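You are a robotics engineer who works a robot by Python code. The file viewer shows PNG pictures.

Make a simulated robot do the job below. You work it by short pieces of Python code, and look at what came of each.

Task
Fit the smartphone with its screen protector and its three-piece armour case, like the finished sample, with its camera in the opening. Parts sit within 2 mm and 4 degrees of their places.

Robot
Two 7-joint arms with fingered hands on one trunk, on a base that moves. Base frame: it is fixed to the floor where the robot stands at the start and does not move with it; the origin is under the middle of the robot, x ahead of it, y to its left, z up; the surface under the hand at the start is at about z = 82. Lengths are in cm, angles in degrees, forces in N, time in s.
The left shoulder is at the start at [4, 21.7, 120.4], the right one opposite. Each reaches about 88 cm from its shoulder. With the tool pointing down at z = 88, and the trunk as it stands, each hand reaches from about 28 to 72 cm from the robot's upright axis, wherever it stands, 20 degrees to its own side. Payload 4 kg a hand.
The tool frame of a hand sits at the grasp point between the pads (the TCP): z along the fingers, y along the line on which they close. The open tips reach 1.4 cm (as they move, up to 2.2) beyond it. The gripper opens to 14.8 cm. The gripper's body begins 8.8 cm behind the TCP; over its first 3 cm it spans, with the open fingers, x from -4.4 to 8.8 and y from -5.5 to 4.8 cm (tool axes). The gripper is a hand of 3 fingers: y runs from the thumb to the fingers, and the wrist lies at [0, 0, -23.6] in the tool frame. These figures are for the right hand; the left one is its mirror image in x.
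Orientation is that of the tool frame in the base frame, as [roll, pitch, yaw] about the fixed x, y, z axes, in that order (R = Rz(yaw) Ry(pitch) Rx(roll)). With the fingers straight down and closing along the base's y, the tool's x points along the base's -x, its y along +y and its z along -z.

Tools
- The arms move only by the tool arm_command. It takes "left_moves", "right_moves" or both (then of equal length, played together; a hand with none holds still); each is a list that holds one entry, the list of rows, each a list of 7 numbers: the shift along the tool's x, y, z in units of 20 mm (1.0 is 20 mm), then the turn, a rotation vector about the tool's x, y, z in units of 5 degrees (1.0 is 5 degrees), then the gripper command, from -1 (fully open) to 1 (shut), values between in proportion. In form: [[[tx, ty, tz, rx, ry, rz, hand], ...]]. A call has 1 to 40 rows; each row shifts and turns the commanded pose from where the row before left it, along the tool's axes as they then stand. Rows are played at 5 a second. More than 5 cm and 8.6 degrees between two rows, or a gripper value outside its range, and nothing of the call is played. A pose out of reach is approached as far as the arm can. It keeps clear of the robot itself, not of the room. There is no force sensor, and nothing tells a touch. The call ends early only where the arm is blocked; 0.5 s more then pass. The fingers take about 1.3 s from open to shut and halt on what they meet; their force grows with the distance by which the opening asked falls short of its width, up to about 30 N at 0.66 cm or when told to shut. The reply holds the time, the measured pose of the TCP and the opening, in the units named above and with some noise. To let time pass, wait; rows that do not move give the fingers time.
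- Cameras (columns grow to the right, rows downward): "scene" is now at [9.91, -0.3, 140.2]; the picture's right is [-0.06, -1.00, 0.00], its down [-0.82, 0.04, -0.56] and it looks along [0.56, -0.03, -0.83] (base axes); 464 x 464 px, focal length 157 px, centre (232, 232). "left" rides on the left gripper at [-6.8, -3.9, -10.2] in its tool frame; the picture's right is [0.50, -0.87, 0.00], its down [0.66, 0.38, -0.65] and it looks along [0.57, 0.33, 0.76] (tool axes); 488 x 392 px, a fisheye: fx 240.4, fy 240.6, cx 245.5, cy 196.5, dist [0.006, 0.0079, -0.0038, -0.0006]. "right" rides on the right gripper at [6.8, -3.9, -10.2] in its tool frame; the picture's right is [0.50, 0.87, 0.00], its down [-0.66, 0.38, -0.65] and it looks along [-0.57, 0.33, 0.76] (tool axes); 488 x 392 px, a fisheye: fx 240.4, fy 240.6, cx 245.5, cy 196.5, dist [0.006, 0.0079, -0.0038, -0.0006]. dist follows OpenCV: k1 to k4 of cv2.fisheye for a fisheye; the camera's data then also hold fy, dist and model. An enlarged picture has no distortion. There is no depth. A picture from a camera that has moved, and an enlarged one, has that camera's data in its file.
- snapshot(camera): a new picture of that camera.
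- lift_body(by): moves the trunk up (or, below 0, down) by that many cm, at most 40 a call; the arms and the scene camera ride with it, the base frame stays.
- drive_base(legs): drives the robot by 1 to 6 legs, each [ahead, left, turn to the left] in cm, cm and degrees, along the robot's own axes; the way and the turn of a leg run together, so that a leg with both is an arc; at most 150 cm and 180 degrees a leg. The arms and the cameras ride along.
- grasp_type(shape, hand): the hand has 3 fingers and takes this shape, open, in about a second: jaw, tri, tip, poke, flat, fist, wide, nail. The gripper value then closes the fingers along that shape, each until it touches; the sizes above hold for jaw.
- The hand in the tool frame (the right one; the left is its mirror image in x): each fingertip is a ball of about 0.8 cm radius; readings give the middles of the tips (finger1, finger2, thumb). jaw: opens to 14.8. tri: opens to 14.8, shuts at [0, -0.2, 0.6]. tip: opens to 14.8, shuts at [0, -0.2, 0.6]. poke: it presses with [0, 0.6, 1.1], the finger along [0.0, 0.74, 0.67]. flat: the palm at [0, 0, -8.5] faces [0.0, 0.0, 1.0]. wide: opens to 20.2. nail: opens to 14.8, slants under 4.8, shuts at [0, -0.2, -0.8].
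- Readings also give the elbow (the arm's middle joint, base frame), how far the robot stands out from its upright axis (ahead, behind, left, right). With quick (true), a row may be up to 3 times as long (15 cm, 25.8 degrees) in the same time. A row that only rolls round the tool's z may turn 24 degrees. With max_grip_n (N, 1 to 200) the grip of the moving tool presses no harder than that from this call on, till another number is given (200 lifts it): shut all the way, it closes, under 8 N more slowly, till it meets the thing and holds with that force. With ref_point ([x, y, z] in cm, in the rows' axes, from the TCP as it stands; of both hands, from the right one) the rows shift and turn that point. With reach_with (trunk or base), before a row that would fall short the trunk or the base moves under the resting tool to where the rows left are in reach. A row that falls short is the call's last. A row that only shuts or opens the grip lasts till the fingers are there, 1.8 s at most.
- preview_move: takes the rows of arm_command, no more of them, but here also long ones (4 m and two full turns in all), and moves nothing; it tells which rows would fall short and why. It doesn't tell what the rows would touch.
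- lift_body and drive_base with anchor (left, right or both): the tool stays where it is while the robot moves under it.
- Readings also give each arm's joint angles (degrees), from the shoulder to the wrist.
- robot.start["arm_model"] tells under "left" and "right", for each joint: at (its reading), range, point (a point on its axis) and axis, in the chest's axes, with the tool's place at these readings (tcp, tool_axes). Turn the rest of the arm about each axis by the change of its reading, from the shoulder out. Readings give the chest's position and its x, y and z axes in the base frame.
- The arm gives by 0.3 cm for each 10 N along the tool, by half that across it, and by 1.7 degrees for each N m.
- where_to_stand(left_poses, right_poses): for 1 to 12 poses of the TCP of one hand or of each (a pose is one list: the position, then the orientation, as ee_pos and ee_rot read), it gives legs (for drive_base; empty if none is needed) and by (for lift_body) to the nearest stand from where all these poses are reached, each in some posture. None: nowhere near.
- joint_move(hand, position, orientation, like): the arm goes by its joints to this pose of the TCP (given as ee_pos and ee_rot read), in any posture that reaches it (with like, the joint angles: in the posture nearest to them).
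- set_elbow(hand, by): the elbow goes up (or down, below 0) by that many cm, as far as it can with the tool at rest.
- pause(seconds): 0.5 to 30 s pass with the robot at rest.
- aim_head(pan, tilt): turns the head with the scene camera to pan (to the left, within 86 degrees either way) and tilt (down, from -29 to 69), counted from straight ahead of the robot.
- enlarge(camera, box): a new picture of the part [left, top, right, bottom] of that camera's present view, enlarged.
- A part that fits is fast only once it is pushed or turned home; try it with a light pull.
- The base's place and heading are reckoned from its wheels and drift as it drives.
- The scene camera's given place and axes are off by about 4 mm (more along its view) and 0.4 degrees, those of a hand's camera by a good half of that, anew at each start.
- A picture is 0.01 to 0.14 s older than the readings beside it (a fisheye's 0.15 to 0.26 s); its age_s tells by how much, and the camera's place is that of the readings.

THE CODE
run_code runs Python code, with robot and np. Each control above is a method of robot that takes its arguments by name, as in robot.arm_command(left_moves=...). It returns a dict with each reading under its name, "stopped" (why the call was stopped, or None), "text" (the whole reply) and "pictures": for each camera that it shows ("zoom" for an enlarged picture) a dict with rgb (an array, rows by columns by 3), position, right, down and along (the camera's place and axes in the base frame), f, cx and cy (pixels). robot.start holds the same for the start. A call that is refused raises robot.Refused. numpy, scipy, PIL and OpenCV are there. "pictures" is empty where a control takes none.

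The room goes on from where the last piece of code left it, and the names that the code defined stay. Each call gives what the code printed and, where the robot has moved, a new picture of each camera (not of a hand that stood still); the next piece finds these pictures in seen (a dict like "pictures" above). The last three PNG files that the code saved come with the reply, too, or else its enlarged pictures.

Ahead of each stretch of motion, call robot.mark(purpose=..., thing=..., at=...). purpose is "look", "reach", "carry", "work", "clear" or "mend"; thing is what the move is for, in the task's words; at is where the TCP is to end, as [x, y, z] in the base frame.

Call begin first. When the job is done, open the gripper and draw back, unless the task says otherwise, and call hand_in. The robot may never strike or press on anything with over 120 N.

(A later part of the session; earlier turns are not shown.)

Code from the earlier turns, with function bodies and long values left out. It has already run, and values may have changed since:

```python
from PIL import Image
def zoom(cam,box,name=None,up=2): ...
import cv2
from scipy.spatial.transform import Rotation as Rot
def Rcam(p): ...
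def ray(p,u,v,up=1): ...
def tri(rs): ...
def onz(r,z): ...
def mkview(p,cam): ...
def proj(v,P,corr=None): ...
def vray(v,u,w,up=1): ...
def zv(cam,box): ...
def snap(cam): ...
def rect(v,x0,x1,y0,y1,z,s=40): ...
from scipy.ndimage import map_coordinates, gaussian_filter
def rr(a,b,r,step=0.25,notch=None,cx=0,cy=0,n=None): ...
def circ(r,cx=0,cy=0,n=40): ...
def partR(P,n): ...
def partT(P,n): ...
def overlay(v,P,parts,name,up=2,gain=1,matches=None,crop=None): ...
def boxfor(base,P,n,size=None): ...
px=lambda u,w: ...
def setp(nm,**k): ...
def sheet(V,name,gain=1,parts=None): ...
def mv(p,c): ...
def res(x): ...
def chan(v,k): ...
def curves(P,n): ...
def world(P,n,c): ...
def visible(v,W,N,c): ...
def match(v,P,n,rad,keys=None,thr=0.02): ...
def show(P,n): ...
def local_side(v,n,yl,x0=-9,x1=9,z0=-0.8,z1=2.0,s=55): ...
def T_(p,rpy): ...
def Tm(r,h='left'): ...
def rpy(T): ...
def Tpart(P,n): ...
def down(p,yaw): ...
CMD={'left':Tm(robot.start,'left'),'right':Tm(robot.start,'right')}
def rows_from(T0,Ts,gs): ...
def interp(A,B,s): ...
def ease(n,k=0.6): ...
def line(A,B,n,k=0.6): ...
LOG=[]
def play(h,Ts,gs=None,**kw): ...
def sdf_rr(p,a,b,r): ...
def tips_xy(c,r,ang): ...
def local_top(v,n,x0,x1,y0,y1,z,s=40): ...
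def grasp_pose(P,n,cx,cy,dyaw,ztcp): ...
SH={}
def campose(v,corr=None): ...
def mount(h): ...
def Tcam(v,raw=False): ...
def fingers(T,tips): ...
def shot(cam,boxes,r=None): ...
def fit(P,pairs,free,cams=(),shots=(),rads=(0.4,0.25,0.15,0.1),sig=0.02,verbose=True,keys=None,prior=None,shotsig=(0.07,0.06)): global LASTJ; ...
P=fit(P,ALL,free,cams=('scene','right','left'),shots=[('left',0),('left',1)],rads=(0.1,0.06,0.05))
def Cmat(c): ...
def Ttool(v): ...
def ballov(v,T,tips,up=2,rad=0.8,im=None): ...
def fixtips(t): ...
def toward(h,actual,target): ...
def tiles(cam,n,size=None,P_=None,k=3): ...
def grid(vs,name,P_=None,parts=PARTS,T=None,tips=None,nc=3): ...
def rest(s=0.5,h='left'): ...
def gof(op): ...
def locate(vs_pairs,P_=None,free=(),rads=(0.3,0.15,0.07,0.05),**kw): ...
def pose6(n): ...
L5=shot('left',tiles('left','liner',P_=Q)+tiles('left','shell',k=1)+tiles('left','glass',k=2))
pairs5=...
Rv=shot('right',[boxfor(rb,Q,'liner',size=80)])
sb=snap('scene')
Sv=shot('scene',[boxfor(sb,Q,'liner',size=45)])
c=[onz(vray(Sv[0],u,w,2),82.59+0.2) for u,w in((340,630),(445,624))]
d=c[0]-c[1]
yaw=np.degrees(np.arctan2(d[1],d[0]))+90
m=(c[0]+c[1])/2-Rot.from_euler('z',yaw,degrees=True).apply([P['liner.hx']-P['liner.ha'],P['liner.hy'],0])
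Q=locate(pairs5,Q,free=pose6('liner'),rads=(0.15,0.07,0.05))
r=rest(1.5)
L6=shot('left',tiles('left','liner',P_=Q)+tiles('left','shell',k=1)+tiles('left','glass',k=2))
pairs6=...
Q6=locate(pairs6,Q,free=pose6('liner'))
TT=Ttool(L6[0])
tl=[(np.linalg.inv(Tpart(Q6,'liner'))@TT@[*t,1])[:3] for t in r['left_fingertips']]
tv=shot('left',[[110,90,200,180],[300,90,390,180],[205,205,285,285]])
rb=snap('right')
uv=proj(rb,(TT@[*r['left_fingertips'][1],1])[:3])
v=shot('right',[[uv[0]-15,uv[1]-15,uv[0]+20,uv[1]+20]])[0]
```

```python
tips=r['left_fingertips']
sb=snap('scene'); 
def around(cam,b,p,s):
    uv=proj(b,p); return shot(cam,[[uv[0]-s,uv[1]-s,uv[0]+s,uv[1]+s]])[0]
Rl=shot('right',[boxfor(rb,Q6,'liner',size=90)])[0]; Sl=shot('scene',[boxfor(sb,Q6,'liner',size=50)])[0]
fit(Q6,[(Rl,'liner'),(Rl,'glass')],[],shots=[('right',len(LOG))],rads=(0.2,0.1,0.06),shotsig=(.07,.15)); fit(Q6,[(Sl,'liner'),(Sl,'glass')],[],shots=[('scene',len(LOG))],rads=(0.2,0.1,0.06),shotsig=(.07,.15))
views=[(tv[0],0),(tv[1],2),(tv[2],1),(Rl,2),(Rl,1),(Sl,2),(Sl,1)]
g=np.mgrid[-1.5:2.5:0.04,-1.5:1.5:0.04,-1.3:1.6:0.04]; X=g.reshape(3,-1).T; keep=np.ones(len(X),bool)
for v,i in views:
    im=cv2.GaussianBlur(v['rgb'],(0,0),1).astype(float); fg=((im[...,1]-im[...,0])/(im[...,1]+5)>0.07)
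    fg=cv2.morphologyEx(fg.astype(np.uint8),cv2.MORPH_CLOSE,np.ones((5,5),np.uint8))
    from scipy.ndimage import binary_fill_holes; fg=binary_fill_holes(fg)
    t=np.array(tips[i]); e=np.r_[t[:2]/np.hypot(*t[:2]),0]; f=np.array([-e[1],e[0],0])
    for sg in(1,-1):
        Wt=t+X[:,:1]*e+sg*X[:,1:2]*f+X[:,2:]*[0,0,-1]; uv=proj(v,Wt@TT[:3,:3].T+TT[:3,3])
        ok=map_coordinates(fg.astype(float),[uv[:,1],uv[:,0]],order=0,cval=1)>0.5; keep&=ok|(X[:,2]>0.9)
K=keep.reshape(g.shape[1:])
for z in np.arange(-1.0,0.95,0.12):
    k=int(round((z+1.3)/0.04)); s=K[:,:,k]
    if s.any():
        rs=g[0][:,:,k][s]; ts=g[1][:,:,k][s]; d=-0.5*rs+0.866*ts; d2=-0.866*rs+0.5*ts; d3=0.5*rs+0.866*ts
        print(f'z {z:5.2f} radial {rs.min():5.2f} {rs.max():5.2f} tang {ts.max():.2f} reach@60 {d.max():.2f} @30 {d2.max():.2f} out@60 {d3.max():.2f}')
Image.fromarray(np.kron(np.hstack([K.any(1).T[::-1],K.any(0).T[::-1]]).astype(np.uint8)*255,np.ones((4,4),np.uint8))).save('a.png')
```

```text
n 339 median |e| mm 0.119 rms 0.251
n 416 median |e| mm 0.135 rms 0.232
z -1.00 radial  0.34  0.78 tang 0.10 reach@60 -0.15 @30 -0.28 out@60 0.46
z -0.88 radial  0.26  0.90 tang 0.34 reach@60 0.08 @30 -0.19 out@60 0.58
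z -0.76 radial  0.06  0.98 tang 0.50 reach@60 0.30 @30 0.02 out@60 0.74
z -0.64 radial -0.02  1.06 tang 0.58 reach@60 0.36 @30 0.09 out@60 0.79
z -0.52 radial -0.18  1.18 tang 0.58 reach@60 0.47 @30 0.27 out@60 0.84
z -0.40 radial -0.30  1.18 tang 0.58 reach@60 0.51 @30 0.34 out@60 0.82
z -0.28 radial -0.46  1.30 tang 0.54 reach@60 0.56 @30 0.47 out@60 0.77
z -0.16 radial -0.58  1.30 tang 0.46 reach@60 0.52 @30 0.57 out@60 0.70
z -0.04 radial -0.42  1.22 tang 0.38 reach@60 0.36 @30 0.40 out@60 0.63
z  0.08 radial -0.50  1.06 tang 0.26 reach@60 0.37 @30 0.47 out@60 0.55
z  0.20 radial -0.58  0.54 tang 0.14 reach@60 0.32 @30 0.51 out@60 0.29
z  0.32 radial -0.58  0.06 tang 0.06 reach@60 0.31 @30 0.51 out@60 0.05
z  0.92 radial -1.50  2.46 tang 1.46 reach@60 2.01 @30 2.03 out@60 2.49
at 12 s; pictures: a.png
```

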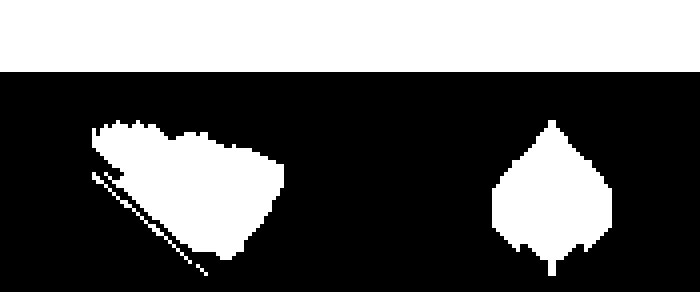

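```python
polys={0:[(50,245),(72,213),(145,213),(160,202),(200,197),(268,193),(305,196),(345,213),(370,250),(381,290),(378,322),(358,352),(300,377),(222,397),(175,440),(100,487),(0,487),(0,285),(48,265)],
1:[(90,285),(92,255),(108,220),(135,197),(170,187),(205,189),(318,245),(334,275),(400,300),(487,345),(487,487),(220,487),(170,400),(130,372),(100,330)],
2:[(150,325),(150,205),(160,180),(185,150),(215,134),(240,131),(270,140),(300,165),(319,195),(323,325),(312,487),(158,487)]}
mk=[]
for i in range(3):
    m=np.zeros((488,488),np.uint8); cv2.fillPoly(m,[np.array(polys[i],np.int32)],1); mk.append(m)
def segm(v):
    im=cv2.GaussianBlur(v['rgb'],(0,0),1).astype(float); fg=((im[...,1]-im[...,0])/(im[...,1]+5)>0.03)
    fg=cv2.morphologyEx(fg.astype(np.uint8),cv2.MORPH_CLOSE,np.ones((13,13),np.uint8)); return cv2.dilate(binary_fill_holes(fg).astype(np.uint8),np.ones((3,3),np.uint8))
views=[(tv[0],0,mk[0]),(tv[1],2,mk[1]),(tv[2],1,mk[2]),(Rl,2,segm(Rl)),(Sl,2,segm(Sl))]
def carve(views,sym):
    keep=np.ones(len(X),bool)
    for v,i,fg in views:
        t=np.array(tips[i]); e=np.r_[t[:2]/np.hypot(*t[:2]),0]; f=np.array([-e[1],e[0],0])
        for sg in((1,-1) if sym else (1,)):
            Wt=t+X[:,:1]*e+sg*X[:,1:2]*f+X[:,2:]*[0,0,-1]; uv=proj(v,Wt@TT[:3,:3].T+TT[:3,3])
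            keep&=map_coordinates(fg.astype(float),[uv[:,1],uv[:,0]],order=0,cval=1)>0.5
    return keep.reshape(g.shape[1:])
K=carve(views,False)
for z in np.arange(-1.12,1.3,0.12):
    k=int(round((z+1.3)/0.04)); s=K[:,:,k]
    if s.any():
        rs=g[0][:,:,k][s]; ts=g[1][:,:,k][s]; d=-0.5*rs+0.866*abs(ts); d2=-0.866*rs+0.5*abs(ts); d3=0.5*rs+0.866*abs(ts)
        print(f'z {z:5.2f} radial {rs.min():5.2f} {rs.max():5.2f} tang {ts.min():.2f} {ts.max():.2f} reach@60 {d.max():.2f} @30 {d2.max():.2f} out@60 {d3.max():.2f}')
im=np.kron(np.hstack([K.any(1).T[::-1],K.any(0).T[::-1]]).astype(np.uint8)*200,np.ones((5,5),np.uint8)); im=np.dstack([im]*3).copy()
cv2.circle(im,(int(1.5/.04*5),int(1.6/.04*5)),100,(255,0,0),1); cv2.circle(im,(500+int(1.5/.04*5),int(1.6/.04*5)),100,(255,0,0),1)
Image.fromarray(im).save('a.png')
Image.fromarray(np.hstack([cv2.resize(v['rgb']*m[...,None]//2+v['rgb']//2,(400,400)) for v,i,m in views[3:]])).save('b.png')
```

```text
z -1.12 radial  0.10  0.94 tang -0.58 0.30 reach@60 0.26 @30 -0.01 out@60 0.80
z -1.00 radial -0.06  1.02 tang -0.66 0.46 reach@60 0.37 @30 0.15 out@60 0.87
z -0.88 radial -0.18  1.10 tang -0.74 0.54 reach@60 0.45 @30 0.26 out@60 0.91
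z -0.76 radial -0.34  1.18 tang -0.78 0.66 reach@60 0.53 @30 0.38 out@60 0.96
z -0.64 radial -0.46  1.22 tang -0.86 0.78 reach@60 0.61 @30 0.49 out@60 1.01
z -0.52 radial -0.58  1.30 tang -0.90 0.90 reach@60 0.69 @30 0.60 out@60 1.05
z -0.40 radial -0.62  1.34 tang -0.98 0.98 reach@60 0.75 @30 0.67 out@60 1.09
z -0.28 radial -0.62  1.42 tang -0.98 1.02 reach@60 0.81 @30 0.70 out@60 1.14
z -0.16 radial -0.66  1.46 tang -1.02 1.06 reach@60 0.85 @30 0.75 out@60 1.18
z -0.04 radial -0.66  1.50 tang -1.02 1.06 reach@60 0.91 @30 0.79 out@60 1.22
z  0.08 radial -0.66  1.54 tang -1.02 1.06 reach@60 0.89 @30 0.79 out@60 1.27
z  0.20 radial -0.66  1.54 tang -1.02 1.06 reach@60 0.88 @30 0.75 out@60 1.30
z  0.32 radial -0.66  1.58 tang -1.02 1.06 reach@60 0.89 @30 0.71 out@60 1.35
z  0.44 radial -0.62  1.62 tang -1.02 1.02 reach@60 0.90 @30 0.69 out@60 1.37
z  0.56 radial -0.58  1.62 tang -1.02 1.02 reach@60 0.90 @30 0.68 out@60 1.42
z  0.68 radial -0.54  1.66 tang -1.02 1.02 reach@60 0.88 @30 0.66 out@60 1.45
z  0.80 radial -0.50  1.66 tang -1.02 1.02 reach@60 0.88 @30 0.63 out@60 1.49
z  0.92 radial -0.42  1.66 tang -1.02 1.02 reach@60 0.88 @30 0.60 out@60 1.52
z  1.04 radial -0.38  1.70 tang -1.02 1.02 reach@60 0.86 @30 0.58 out@60 1.55
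z  1.16 radial -0.30  1.74 tang -1.02 1.02 reach@60 0.84 @30 0.56 out@60 1.57
z  1.28 radial -0.22  1.78 tang -1.02 0.98 reach@60 0.80 @30 0.53 out@60 1.56
at 12 s; pictures: a.png, b.png
```

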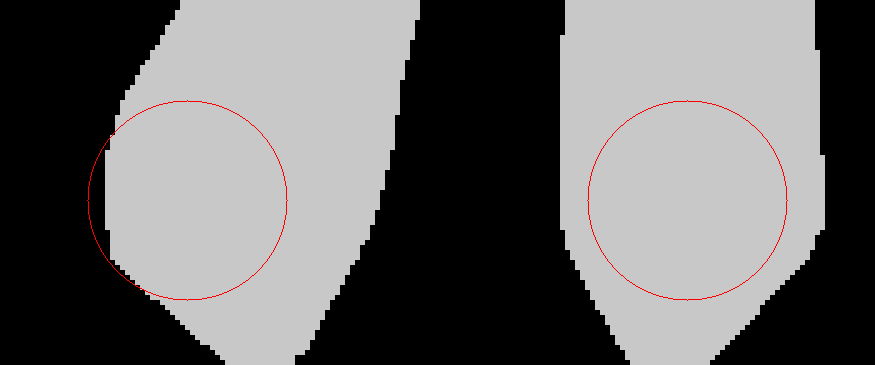

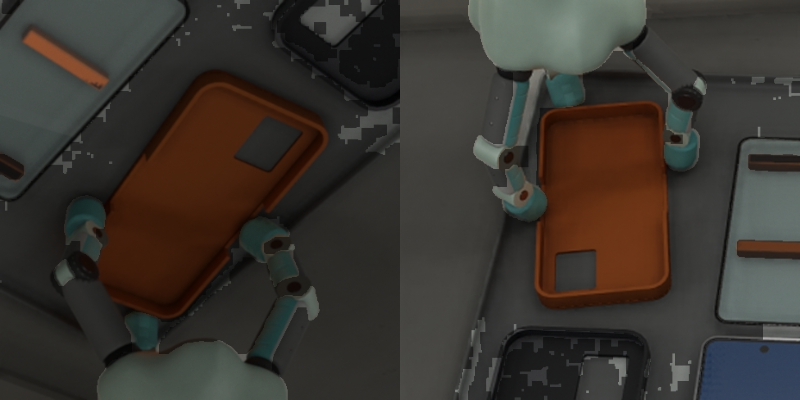

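```python
for k in('x','y','yaw'): P['liner.'+k]=Q6['liner.'+k]
TT=Ttool(L6[0])
OFF=CMD['left']@np.linalg.inv(TT)   # command = OFF @ wanted
def path(keys,ns,k=0.8):
    """smooth path through key poses (Catmull-like by chord length), ns rows in all"""
    from scipy.interpolate import PchipInterpolator
    from scipy.spatial.transform import Slerp
    p=np.array([T[:3,3] for T in keys]); R=Rot.from_matrix([T[:3,:3] for T in keys])
    d=np.maximum(np.linalg.norm(np.diff(p,axis=0),axis=1),1e-3)**0.75+np.degrees((R[:-1].inv()*R[1:]).magnitude())/7; s=np.r_[0,np.cumsum(d)]/d.sum(); s[-1]=1
    f=PchipInterpolator(s,p); sl=Slerp(s,R); out=[]
    for u in np.clip(ease(ns,k),0,1):
        T=np.eye(4); T[:3,3]=f(u); T[:3,:3]=sl(u).as_matrix(); out.append(T)
    return out
def up(T,dz): T=T.copy(); T[2,3]+=dz; return T
robot.mark(purpose='clear',thing='orange liner of the armour case',at=[float(x) for x in up(TT,2.5)[:3,3]])
r=play('left',[CMD['left'],up(CMD['left'],0.3)],[gof(10.4)]*2)
# hand yaw = part yaw+180: thumb on the part's -y side
G=grasp_pose(P,'glass',0.8,1.60,180,85.8)
robot.mark(purpose='reach',thing='screen protector',at=[float(x) for x in up(G,-1.8)[:3,3]])
A=CMD['left']; Gc=toward('left',A@np.linalg.inv(CMD['left'])@up(TT,0.3),G)
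mid1=up(A,2.2); mid2=up(interp(A,Gc,0.85),0); mid2[2,3]=mid1[2,3]+0.3
r=play('left',path([A,mid1,mid2,Gc],12)+[Gc]*2)
def views_for(spec,P_=None):
    """spec: part->number of tiles; returns views and (view,part) pairs"""
    vs=[];pr=[]
    for n,k in spec.items():
        for v in shot('left',tiles('left',n,P_=P_,k=k)): vs.append(v); pr.append((v,n))
    return vs,pr
V,pr=views_for(dict(glass=3,sample=2,liner=2,phone=1))
locate(pr); TT=Ttool(V[0]); print(TT[:3,3],rpy(TT),'goal',G[:3,3],rpy(G))
def tipsin(P_,n,TT,r): return np.array([(np.linalg.inv(Tpart(P_,n))@TT@[*t,1])[:3] for t in r['left_fingertips']])
print(tipsin(P,'glass',TT,r))
grid(V,'a.png',T=TT,tips=r['left_fingertips'],nc=4)
```

```text
stopped None t 13.4 | cmd [66.428 13.204 84.296] [179.979  -0.099 171.541] | got [66.38, 13.25, 84.54] [-179.9, 0.0, 171.7] open 10.45 [[-5.11, 2.91, 0.61], [5.18, 2.97, 0.6], [0.03, -6.03, 0.63]]
stopped None t 17.0 | cmd [60.723  2.845 85.597] [179.906  -0.001 174.162] | got [60.61, 2.89, 85.71] [179.8, -0.2, 174.3] open 10.45 [[-5.11, 2.91, 0.61], [5.18, 2.97, 0.6], [0.03, -6.03, 0.63]]
n 1335 median |e| mm 0.13 rms 0.272
[60.448  2.892 85.865] [179.737  -0.121 174.156] goal [60.639  2.934 85.8  ] [180.      0.    174.028]
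[[ 5.716  4.462  1.991]
 [-4.574  4.499  2.023]
 [ 0.596 -4.489  1.94 ]]
at 17 s; pictures: scene, left, a.png
```

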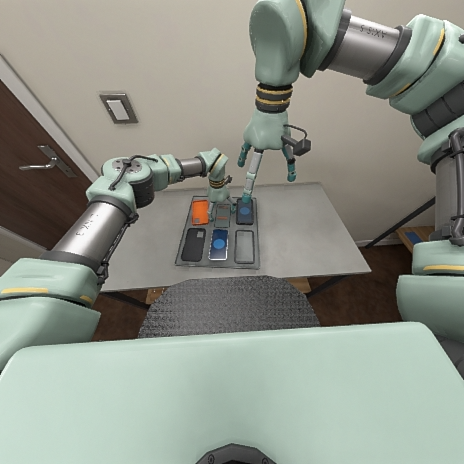

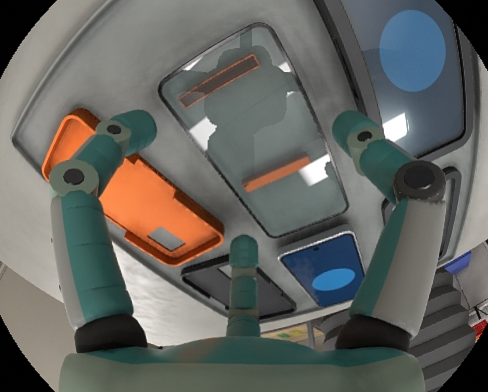

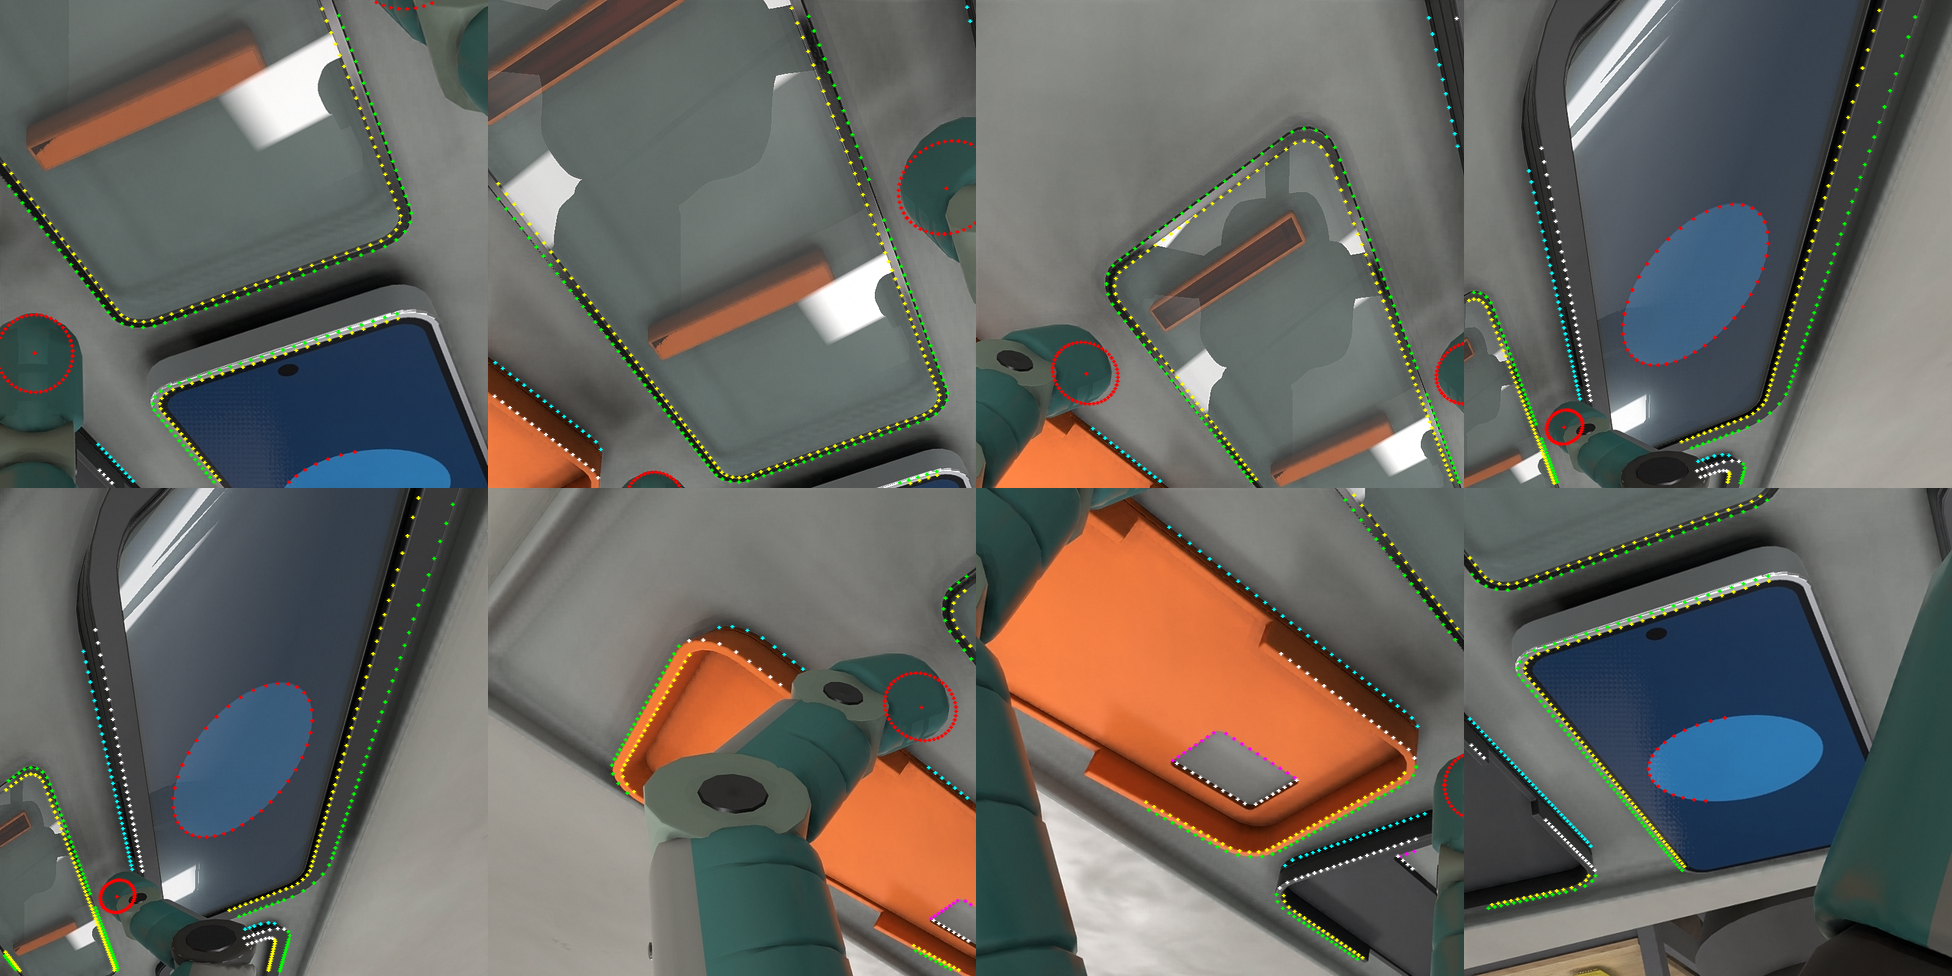

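```python
print([sdf_rr(t[:2],7.65,3.85,1.2) for t in tipsin(P,'liner',TT,r)],[sdf_rr(t[:2],7.94,4.15,1.5) for t in tipsin(P,'sample',TT,r)])
a=shot('left',[[270,225,320,275],[320,210,370,260],[150,65,200,115],[235,15,285,65]])
Image.fromarray(np.vstack([np.hstack([overlay(v,P,['phone','glass'],None,up=2) for v in a[i:i+2]]) for i in(0,2)])).resize((1464,1464)).save('a.png')
PR_glass=pr; V_glass=V
```

```text
[np.float64(3.460381238880185), np.float64(1.8915084821350912), np.float64(11.458972223405238)] [np.float64(10.60826698027452), np.float64(10.70933750700337), np.float64(1.6620622950061401)]
at 17 s; pictures: a.png
```

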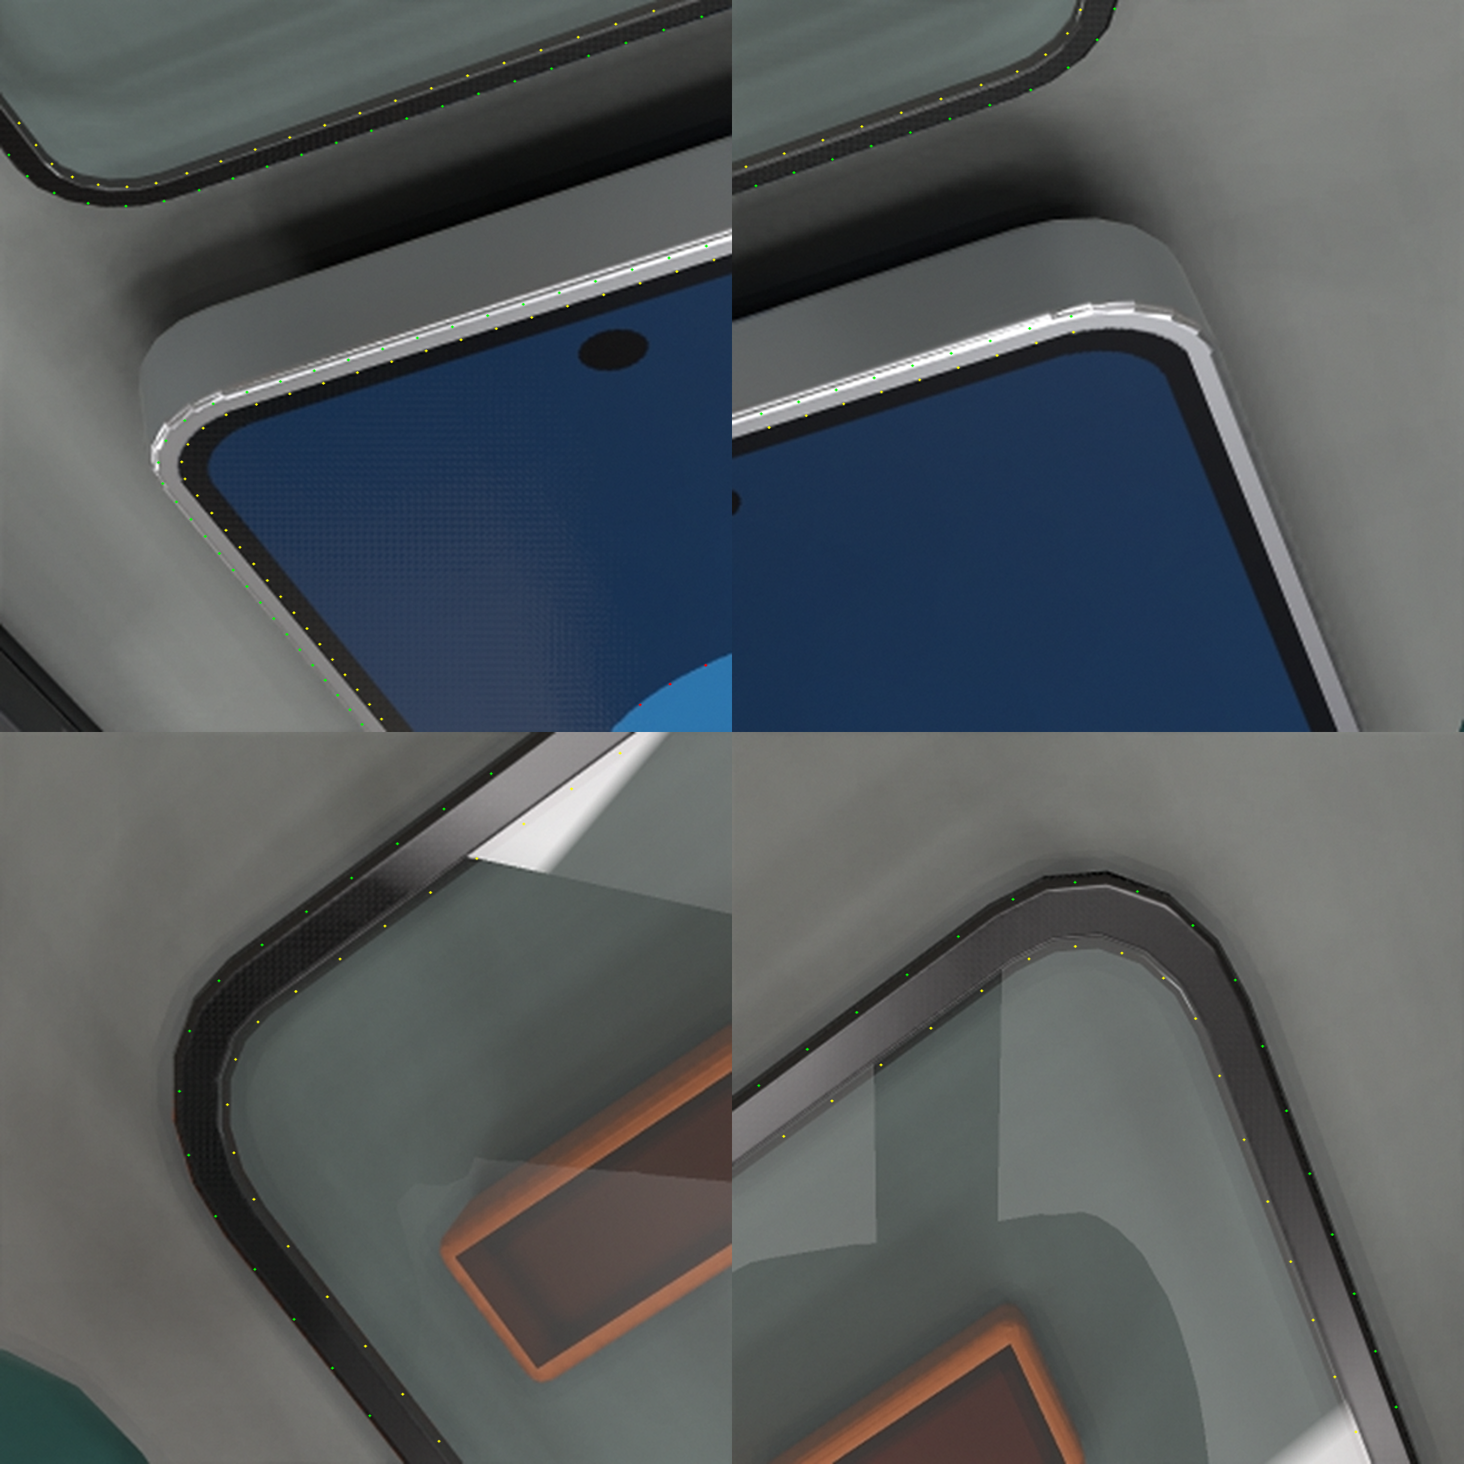

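```python
G=grasp_pose(P,'glass',0.8,1.63,180,83.98)
Tg=toward('left',TT,G); Tm1=toward('left',TT,up(G,0.9))
r=play('left',line(CMD['left'],Tm1,2,0.3)+line(Tm1,Tg,4,0.9)+[Tg]*2)
V,pr=views_for(dict(glass=3,sample=2,liner=2,phone=1))
Q=locate(pr,free=pose6('glass')); TT=Ttool(V[0]); print(TT[:3,3],rpy(TT),'goal',G[:3,3],rpy(G)); show(Q,'glass')
print(tipsin(P,'glass',TT,r))
rb=snap('right'); sb=snap('scene')
tv=shot('left',[[105,85,185,165],[310,85,390,165],[205,205,285,285]])
Rl=shot('right',[boxfor(rb,P,'glass',size=85)])[0]; Sl=shot('scene',[boxfor(sb,P,'glass',size=40)])[0]
grid(tv+[Rl,Sl],'a.png',P_=Q,parts=['glass'])
```

```text
stopped None t 18.6 | cmd [60.92   2.911 83.712] [-179.831    0.12   174.034] | got [60.79, 2.87, 84.0] [-179.7, 0.2, 174.4] open 10.45 [[-5.11, 2.91, 0.61], [5.18, 2.97, 0.6], [0.03, -6.03, 0.63]]
n 1199 median |e| mm 0.103 rms 0.317
[60.853  2.923 84.056] [-179.8      0.241  174.135] goal [60.642  2.964 83.98 ] [180.      0.    174.028]
glass {'x': 59.878, 'y': 1.411, 'z': 83.326, 'yaw': -6.193, 'a': 7.293, 'b': 3.49, 'r': 0.878, 't': 0.213, 'h': 0.071, 'roll': -0.825, 'pitch': 0.87}
[[ 6.121  4.528  0.19 ]
 [-4.169  4.569  0.157]
 [ 0.997 -4.421  0.18 ]]
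at 19 s; pictures: scene, left, a.png
```

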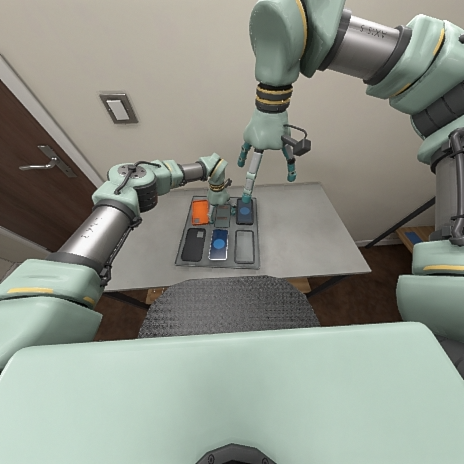

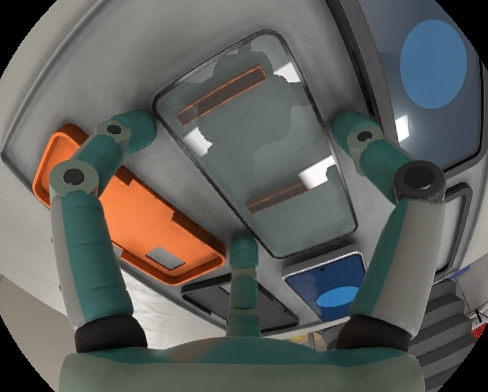

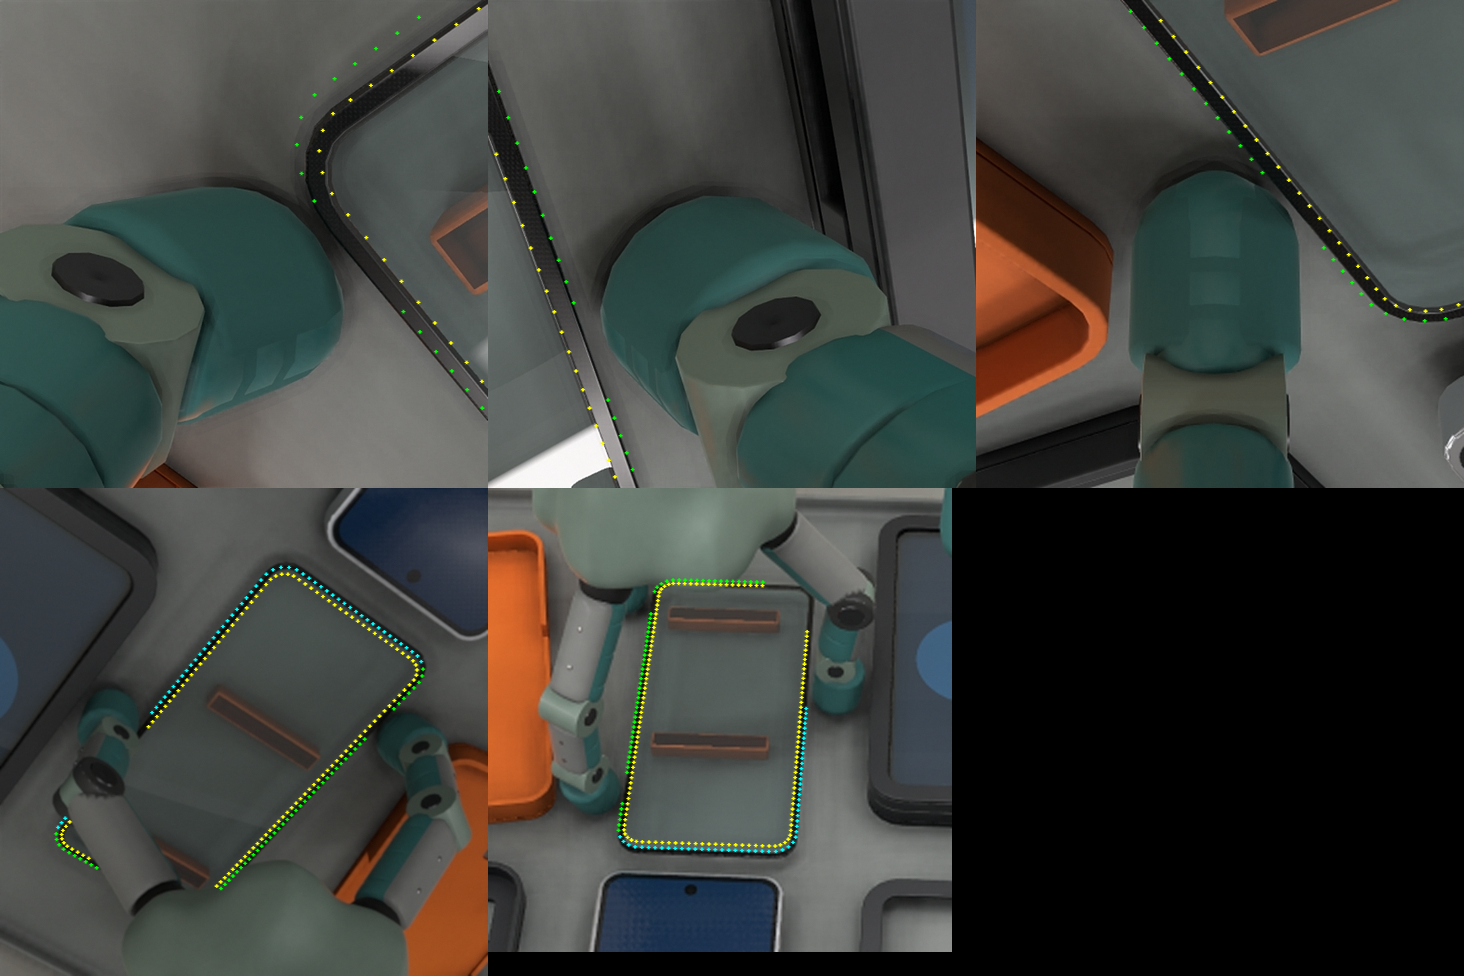

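```python
V_low,pr_low=V,pr
for nm,(VV,pp) in dict(high=(V_glass,PR_glass),low=(V_low,pr_low)).items():
    key=('left',VV[0]['shot']); 
    for n in('glass','sample','liner','phone'):
        keep=SH[key].copy(); 
        locate([x for x in pp if x[1]==n],rads=(0.15,0.07,0.05),shotsig=(0.1,.3),verbose=True); T=Ttool(VV[0]); print(nm,n,T[:3,3],rpy(T)); SH[key]=keep
grid(V_low,'a.png',nc=4)
```

```text
n 528 median |e| mm 0.18 rms 0.312
high glass [60.422  2.906 85.821] [179.797  -0.232 174.24 ]
n 412 median |e| mm 0.074 rms 0.097
high sample [60.41   2.892 85.833] [179.845  -0.207 174.251]
n 267 median |e| mm 0.079 rms 0.133
high liner [60.481  2.879 85.88 ] [179.781  -0.256 174.226]
n 144 median |e| mm 0.068 rms 0.367
high phone [60.41   2.905 85.82 ] [179.808  -0.226 174.278]
n 484 median |e| mm 0.203 rms 0.33
low glass [60.852  2.93  84.035] [-179.756    0.188  174.312]
n 350 median |e| mm 0.089 rms 0.11
low sample [60.812  2.922 84.031] [-179.72     0.217  174.28 ]
n 246 median |e| mm 0.078 rms 0.116
low liner [60.886  2.914 84.064] [-179.772    0.171  174.275]
n 119 median |e| mm 0.074 rms 0.5
low phone [60.776  2.944 83.993] [-179.749    0.177  174.306]
at 19 s; pictures: a.png
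```

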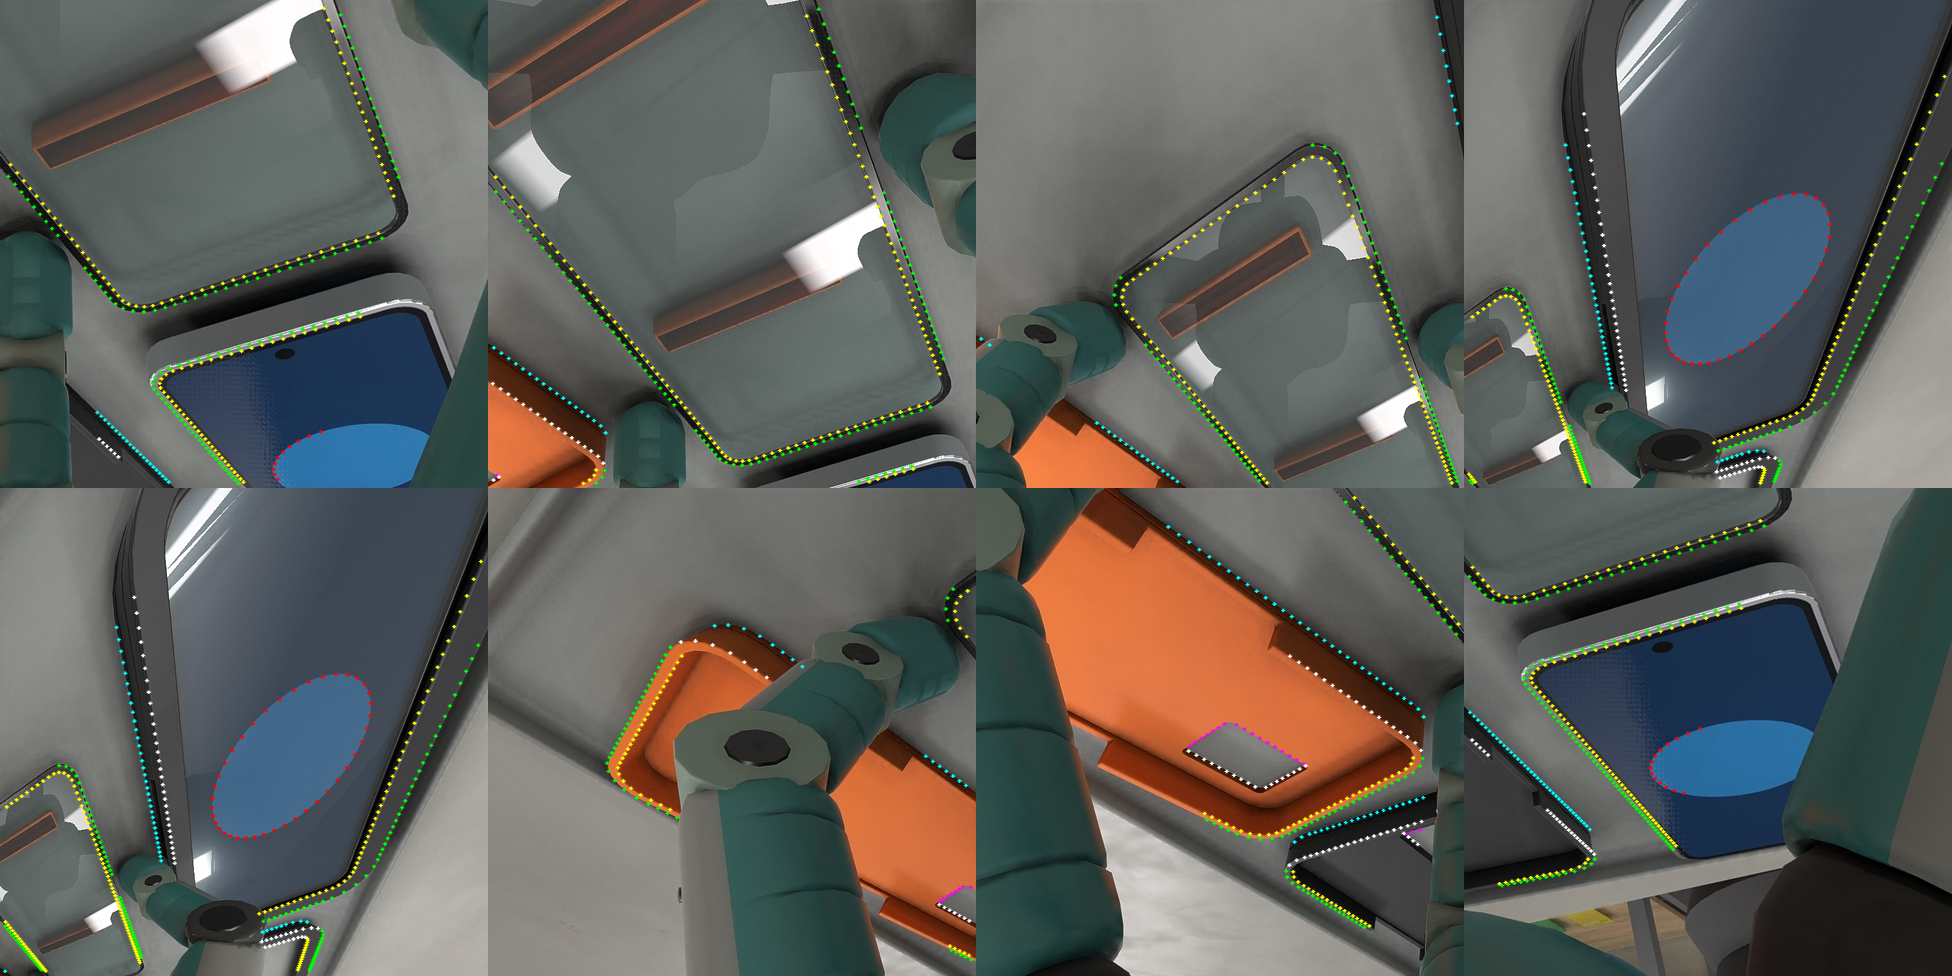

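```python
T0=TT.copy()
Tg=up(CMD['left'],-0.16)
r=play('left',[Tg]*3)
V,pr=views_for(dict(glass=3,sample=2,liner=2,phone=1))
locate(pr); TT=Ttool(V[0]); print(TT[:3,3],rpy(TT),'was',T0[:3,3],rpy(T0))
print(tipsin(P,'glass',TT,r))
tv=shot('left',[[105,85,185,165],[310,85,390,165],[205,205,285,285]]); grid(tv,'a.png',parts=['glass'])
```

```text
stopped None t 19.3 | cmd [60.92   2.911 83.552] [-179.831    0.12   174.034] | got [60.79, 2.98, 83.83] [-180.0, 0.4, 174.3] open 10.37 [[-5.11, 2.91, 0.61], [5.23, 3.09, 0.44], [0.03, -6.03, 0.63]]
n 1148 median |e| mm 0.112 rms 0.308
[60.845  2.942 83.98 ] [-179.867    0.332  174.171] was [60.853  2.923 84.056] [-179.8      0.241  174.135]
[[ 6.11   4.55   0.125]
 [-4.231  4.705  0.235]
 [ 0.993 -4.402  0.096]]
at 19 s; pictures: scene, a.png
```

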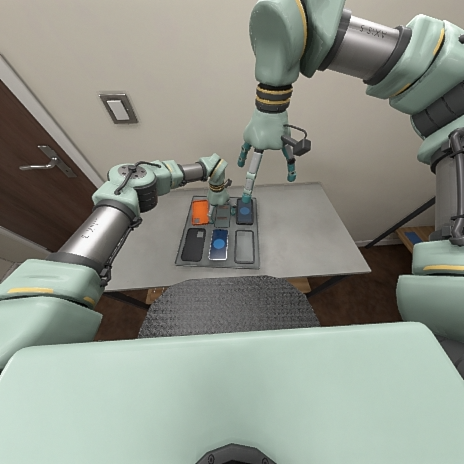

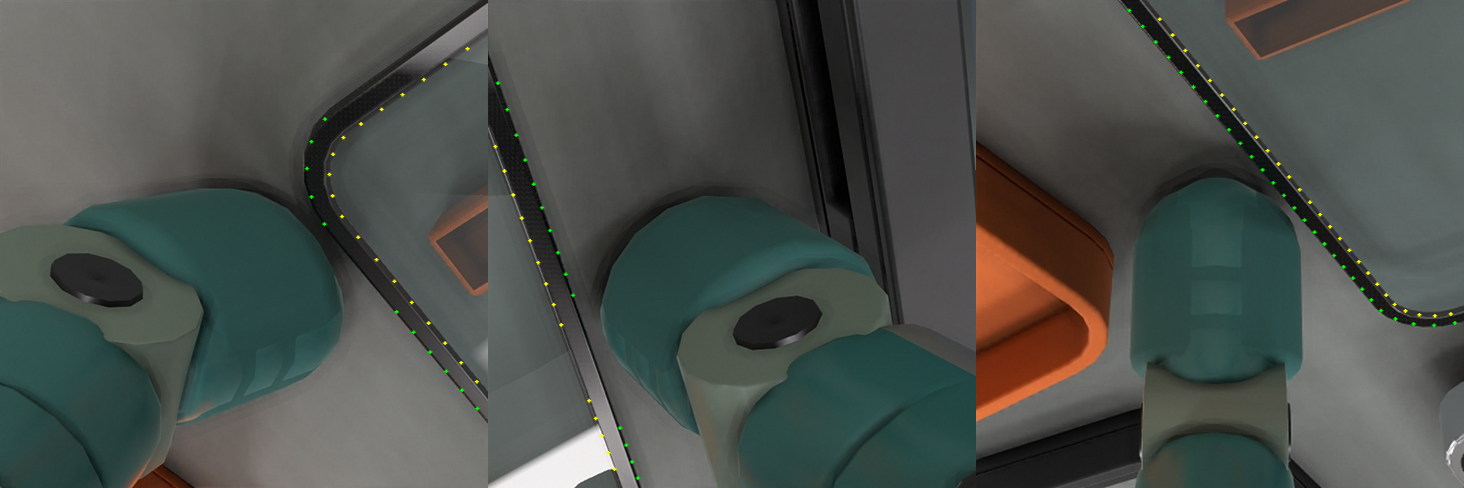

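```python
r=play('left',[CMD['left']]*2,[gof(9.0)]*2,max_grip_n=4)
r=rest(0.5)
def held(n,spec,P0,rads=(0.15,0.08,0.05),free=None,coarse=True):
    V,pr=views_for(spec,P_=P0)
    st=[x for x in pr if x[1]!=n]; mvg=[x for x in pr if x[1]==n]
    locate(st,P0,rads=(0.25,0.12,0.06),shotsig=(0.1,0.3))
    Q=P0
    if coarse: Q=fit(Q,mvg,[n+'.x',n+'.y',n+'.yaw'],rads=(0.4,0.2),verbose=False)
    Q=fit(Q,mvg,free or pose6(n),rads=rads)
    return V,pr,Q
def pp(P_,n): print(n,np.array([P_[k] for k in pose6(n)]))
V,pr,Q=held('glass',dict(glass=3,sample=2,liner=2,phone=1),P); pp(P,'glass');pp(Q,'glass')
TT=Ttool(V[0]); print(TT[:3,3],rpy(TT)); print(tipsin(Q,'glass',TT,r))
tv=shot('left',[[105,85,185,165],[310,85,390,165],[205,205,285,285]]); grid(V[:3]+tv,'a.png',P_=Q,parts=['glass'])
```

```text
stopped None t 20.8 | cmd [60.92   2.911 83.552] [-179.831    0.12   174.034] | got [60.76, 3.02, 83.84] [-179.9, 0.2, 174.4] open 9.08 [[-4.39, 2.71, 0.65], [4.45, 2.67, 0.5], [-0.02, -5.58, 0.67]]
rest 21.3 [60.78, 3.0, 83.83] [-179.8, 0.2, 174.3] 9.01 [[-4.29, 2.69, 0.67], [4.45, 2.69, 0.49], [-0.02, -5.58, 0.67]] right [44.39, -9.37, 115.05]
n 707 median |e| mm 0.087 rms 0.305
n 397 median |e| mm 0.188 rms 0.315
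glass [59.677  1.426 83.267  0.     0.    -5.972]
glass [59.64   1.604 83.299 -0.508  0.02  -6.195]
[60.819  2.995 83.973] [-179.966    0.211  174.144]
[[ 5.299  4.224  0.058]
 [-3.442  4.171  0.202]
 [ 1.078 -4.07  -0.028]]
at 21 s; pictures: scene, left, a.png
```

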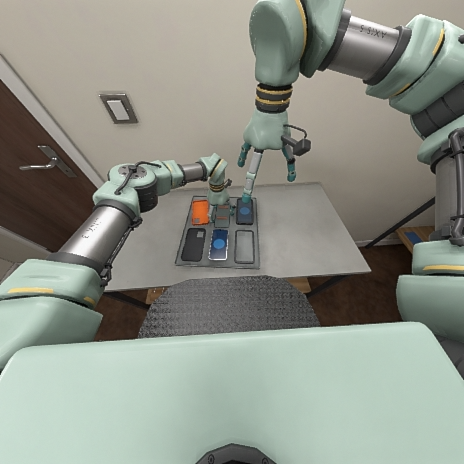

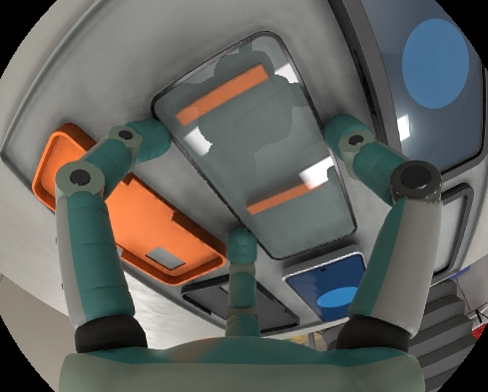

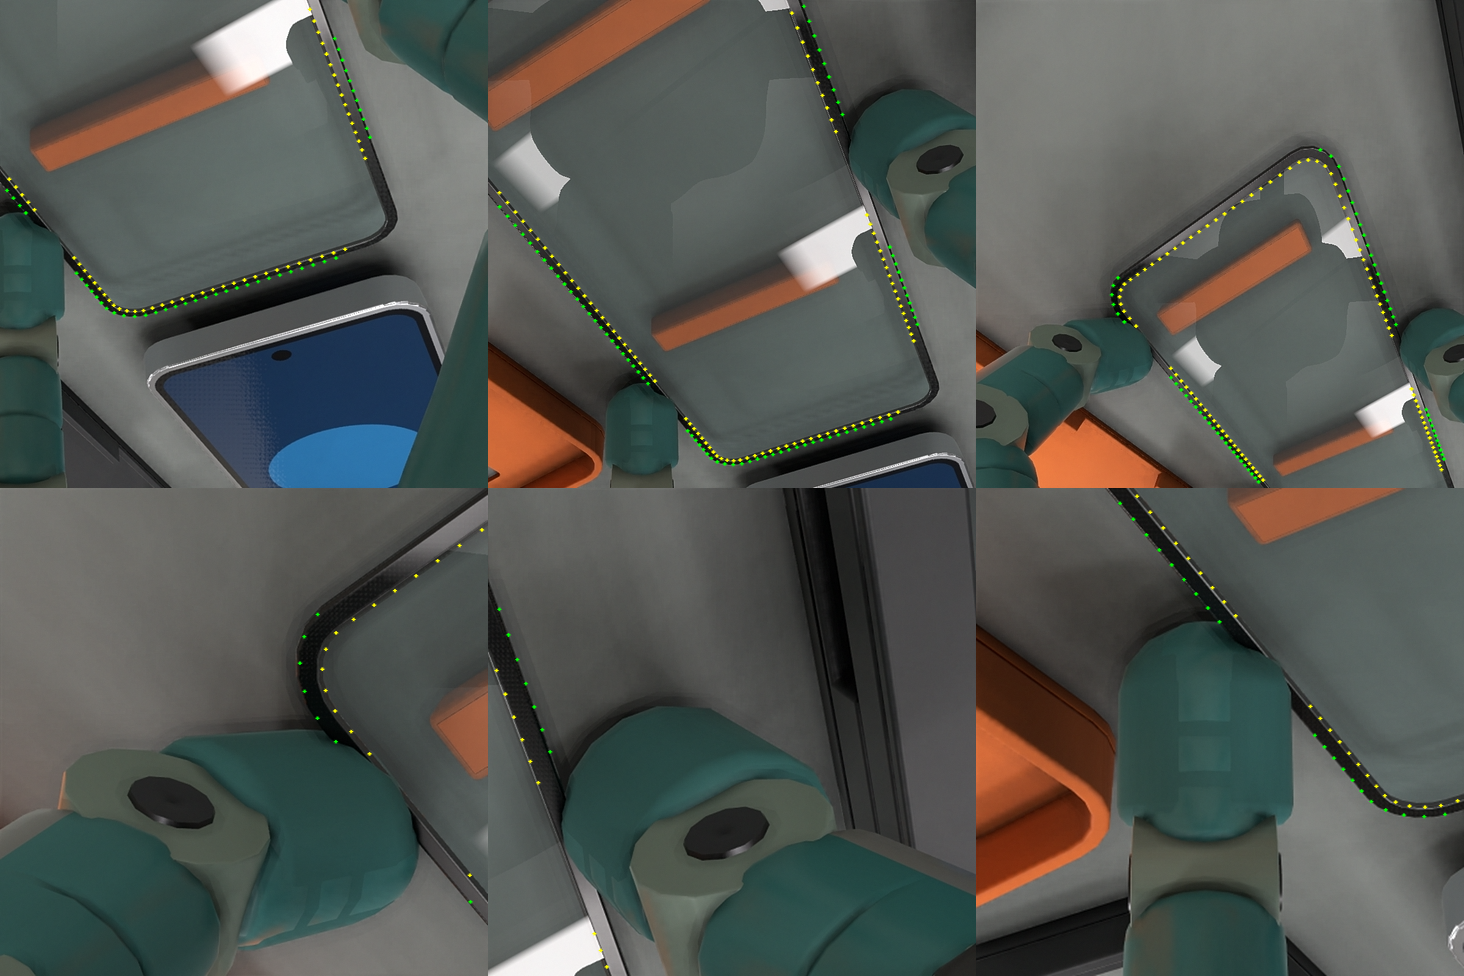

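```python
Qg=Q; TTg=TT
HOLD=np.linalg.inv(TT)@Tpart(Q,'glass')
def setT(P_,n,T):
    Q=dict(P_); e=rpy(T); Q.update(zip(pose6(n),[*T[:3,3],*e])); return Q
goal=Tpart(P,'phone').copy(); goal[2,3]+=P['phone.h']
robot.mark(purpose='carry',thing='screen protector',at=[float(x) for x in (goal@np.linalg.inv(HOLD))[:3,3]])
r=play('left',line(CMD['left'],up(CMD['left'],0.85),4,0.8)+[up(CMD['left'],0.85)]*2)
V,pr=views_for(dict(sample=2,liner=2,phone=1)); locate(pr,rads=(0.25,0.12,0.06),shotsig=(0.1,0.3)); TT=Ttool(V[0]); print(TT[:3,3],rpy(TT))
Q=setT(P,'glass',TT@HOLD); pp(Q,'glass')
V2,pr2=views_for(dict(glass=3),P_=Q); Q=fit(Q,pr2,pose6('glass'),rads=(0.15,0.08,0.05)); pp(Q,'glass'); print(tipsin(Q,'glass',TT,r))
tv=shot('left',[[105,85,185,165],[310,85,390,165],[205,205,285,285]]); grid(V2+tv,'a.png',P_=Q,parts=['glass'])
```

```text
stopped None t 22.9 | cmd [60.92   2.911 84.402] [-179.831    0.12   174.034] | got [60.84, 2.9, 84.64] [-179.8, 0.3, 174.3] open 8.95 [[-4.6, 2.62, 0.6], [4.45, 2.56, 0.62], [-0.03, -5.24, 0.66]]
n 775 median |e| mm 0.093 rms 0.281
[60.868  2.982 84.663] [-179.779    0.285  174.178]
glass [59.69   1.588 83.992 -0.695 -0.055 -6.162]
n 168 median |e| mm 0.139 rms 0.218
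glass [59.77   1.55  84.026 -1.385 -0.39  -5.745]
[[ 5.556  4.144  0.112]
 [-3.494  4.096  0.108]
 [ 0.975 -3.707 -0.099]]
at 23 s; pictures: scene, left, a.png
```

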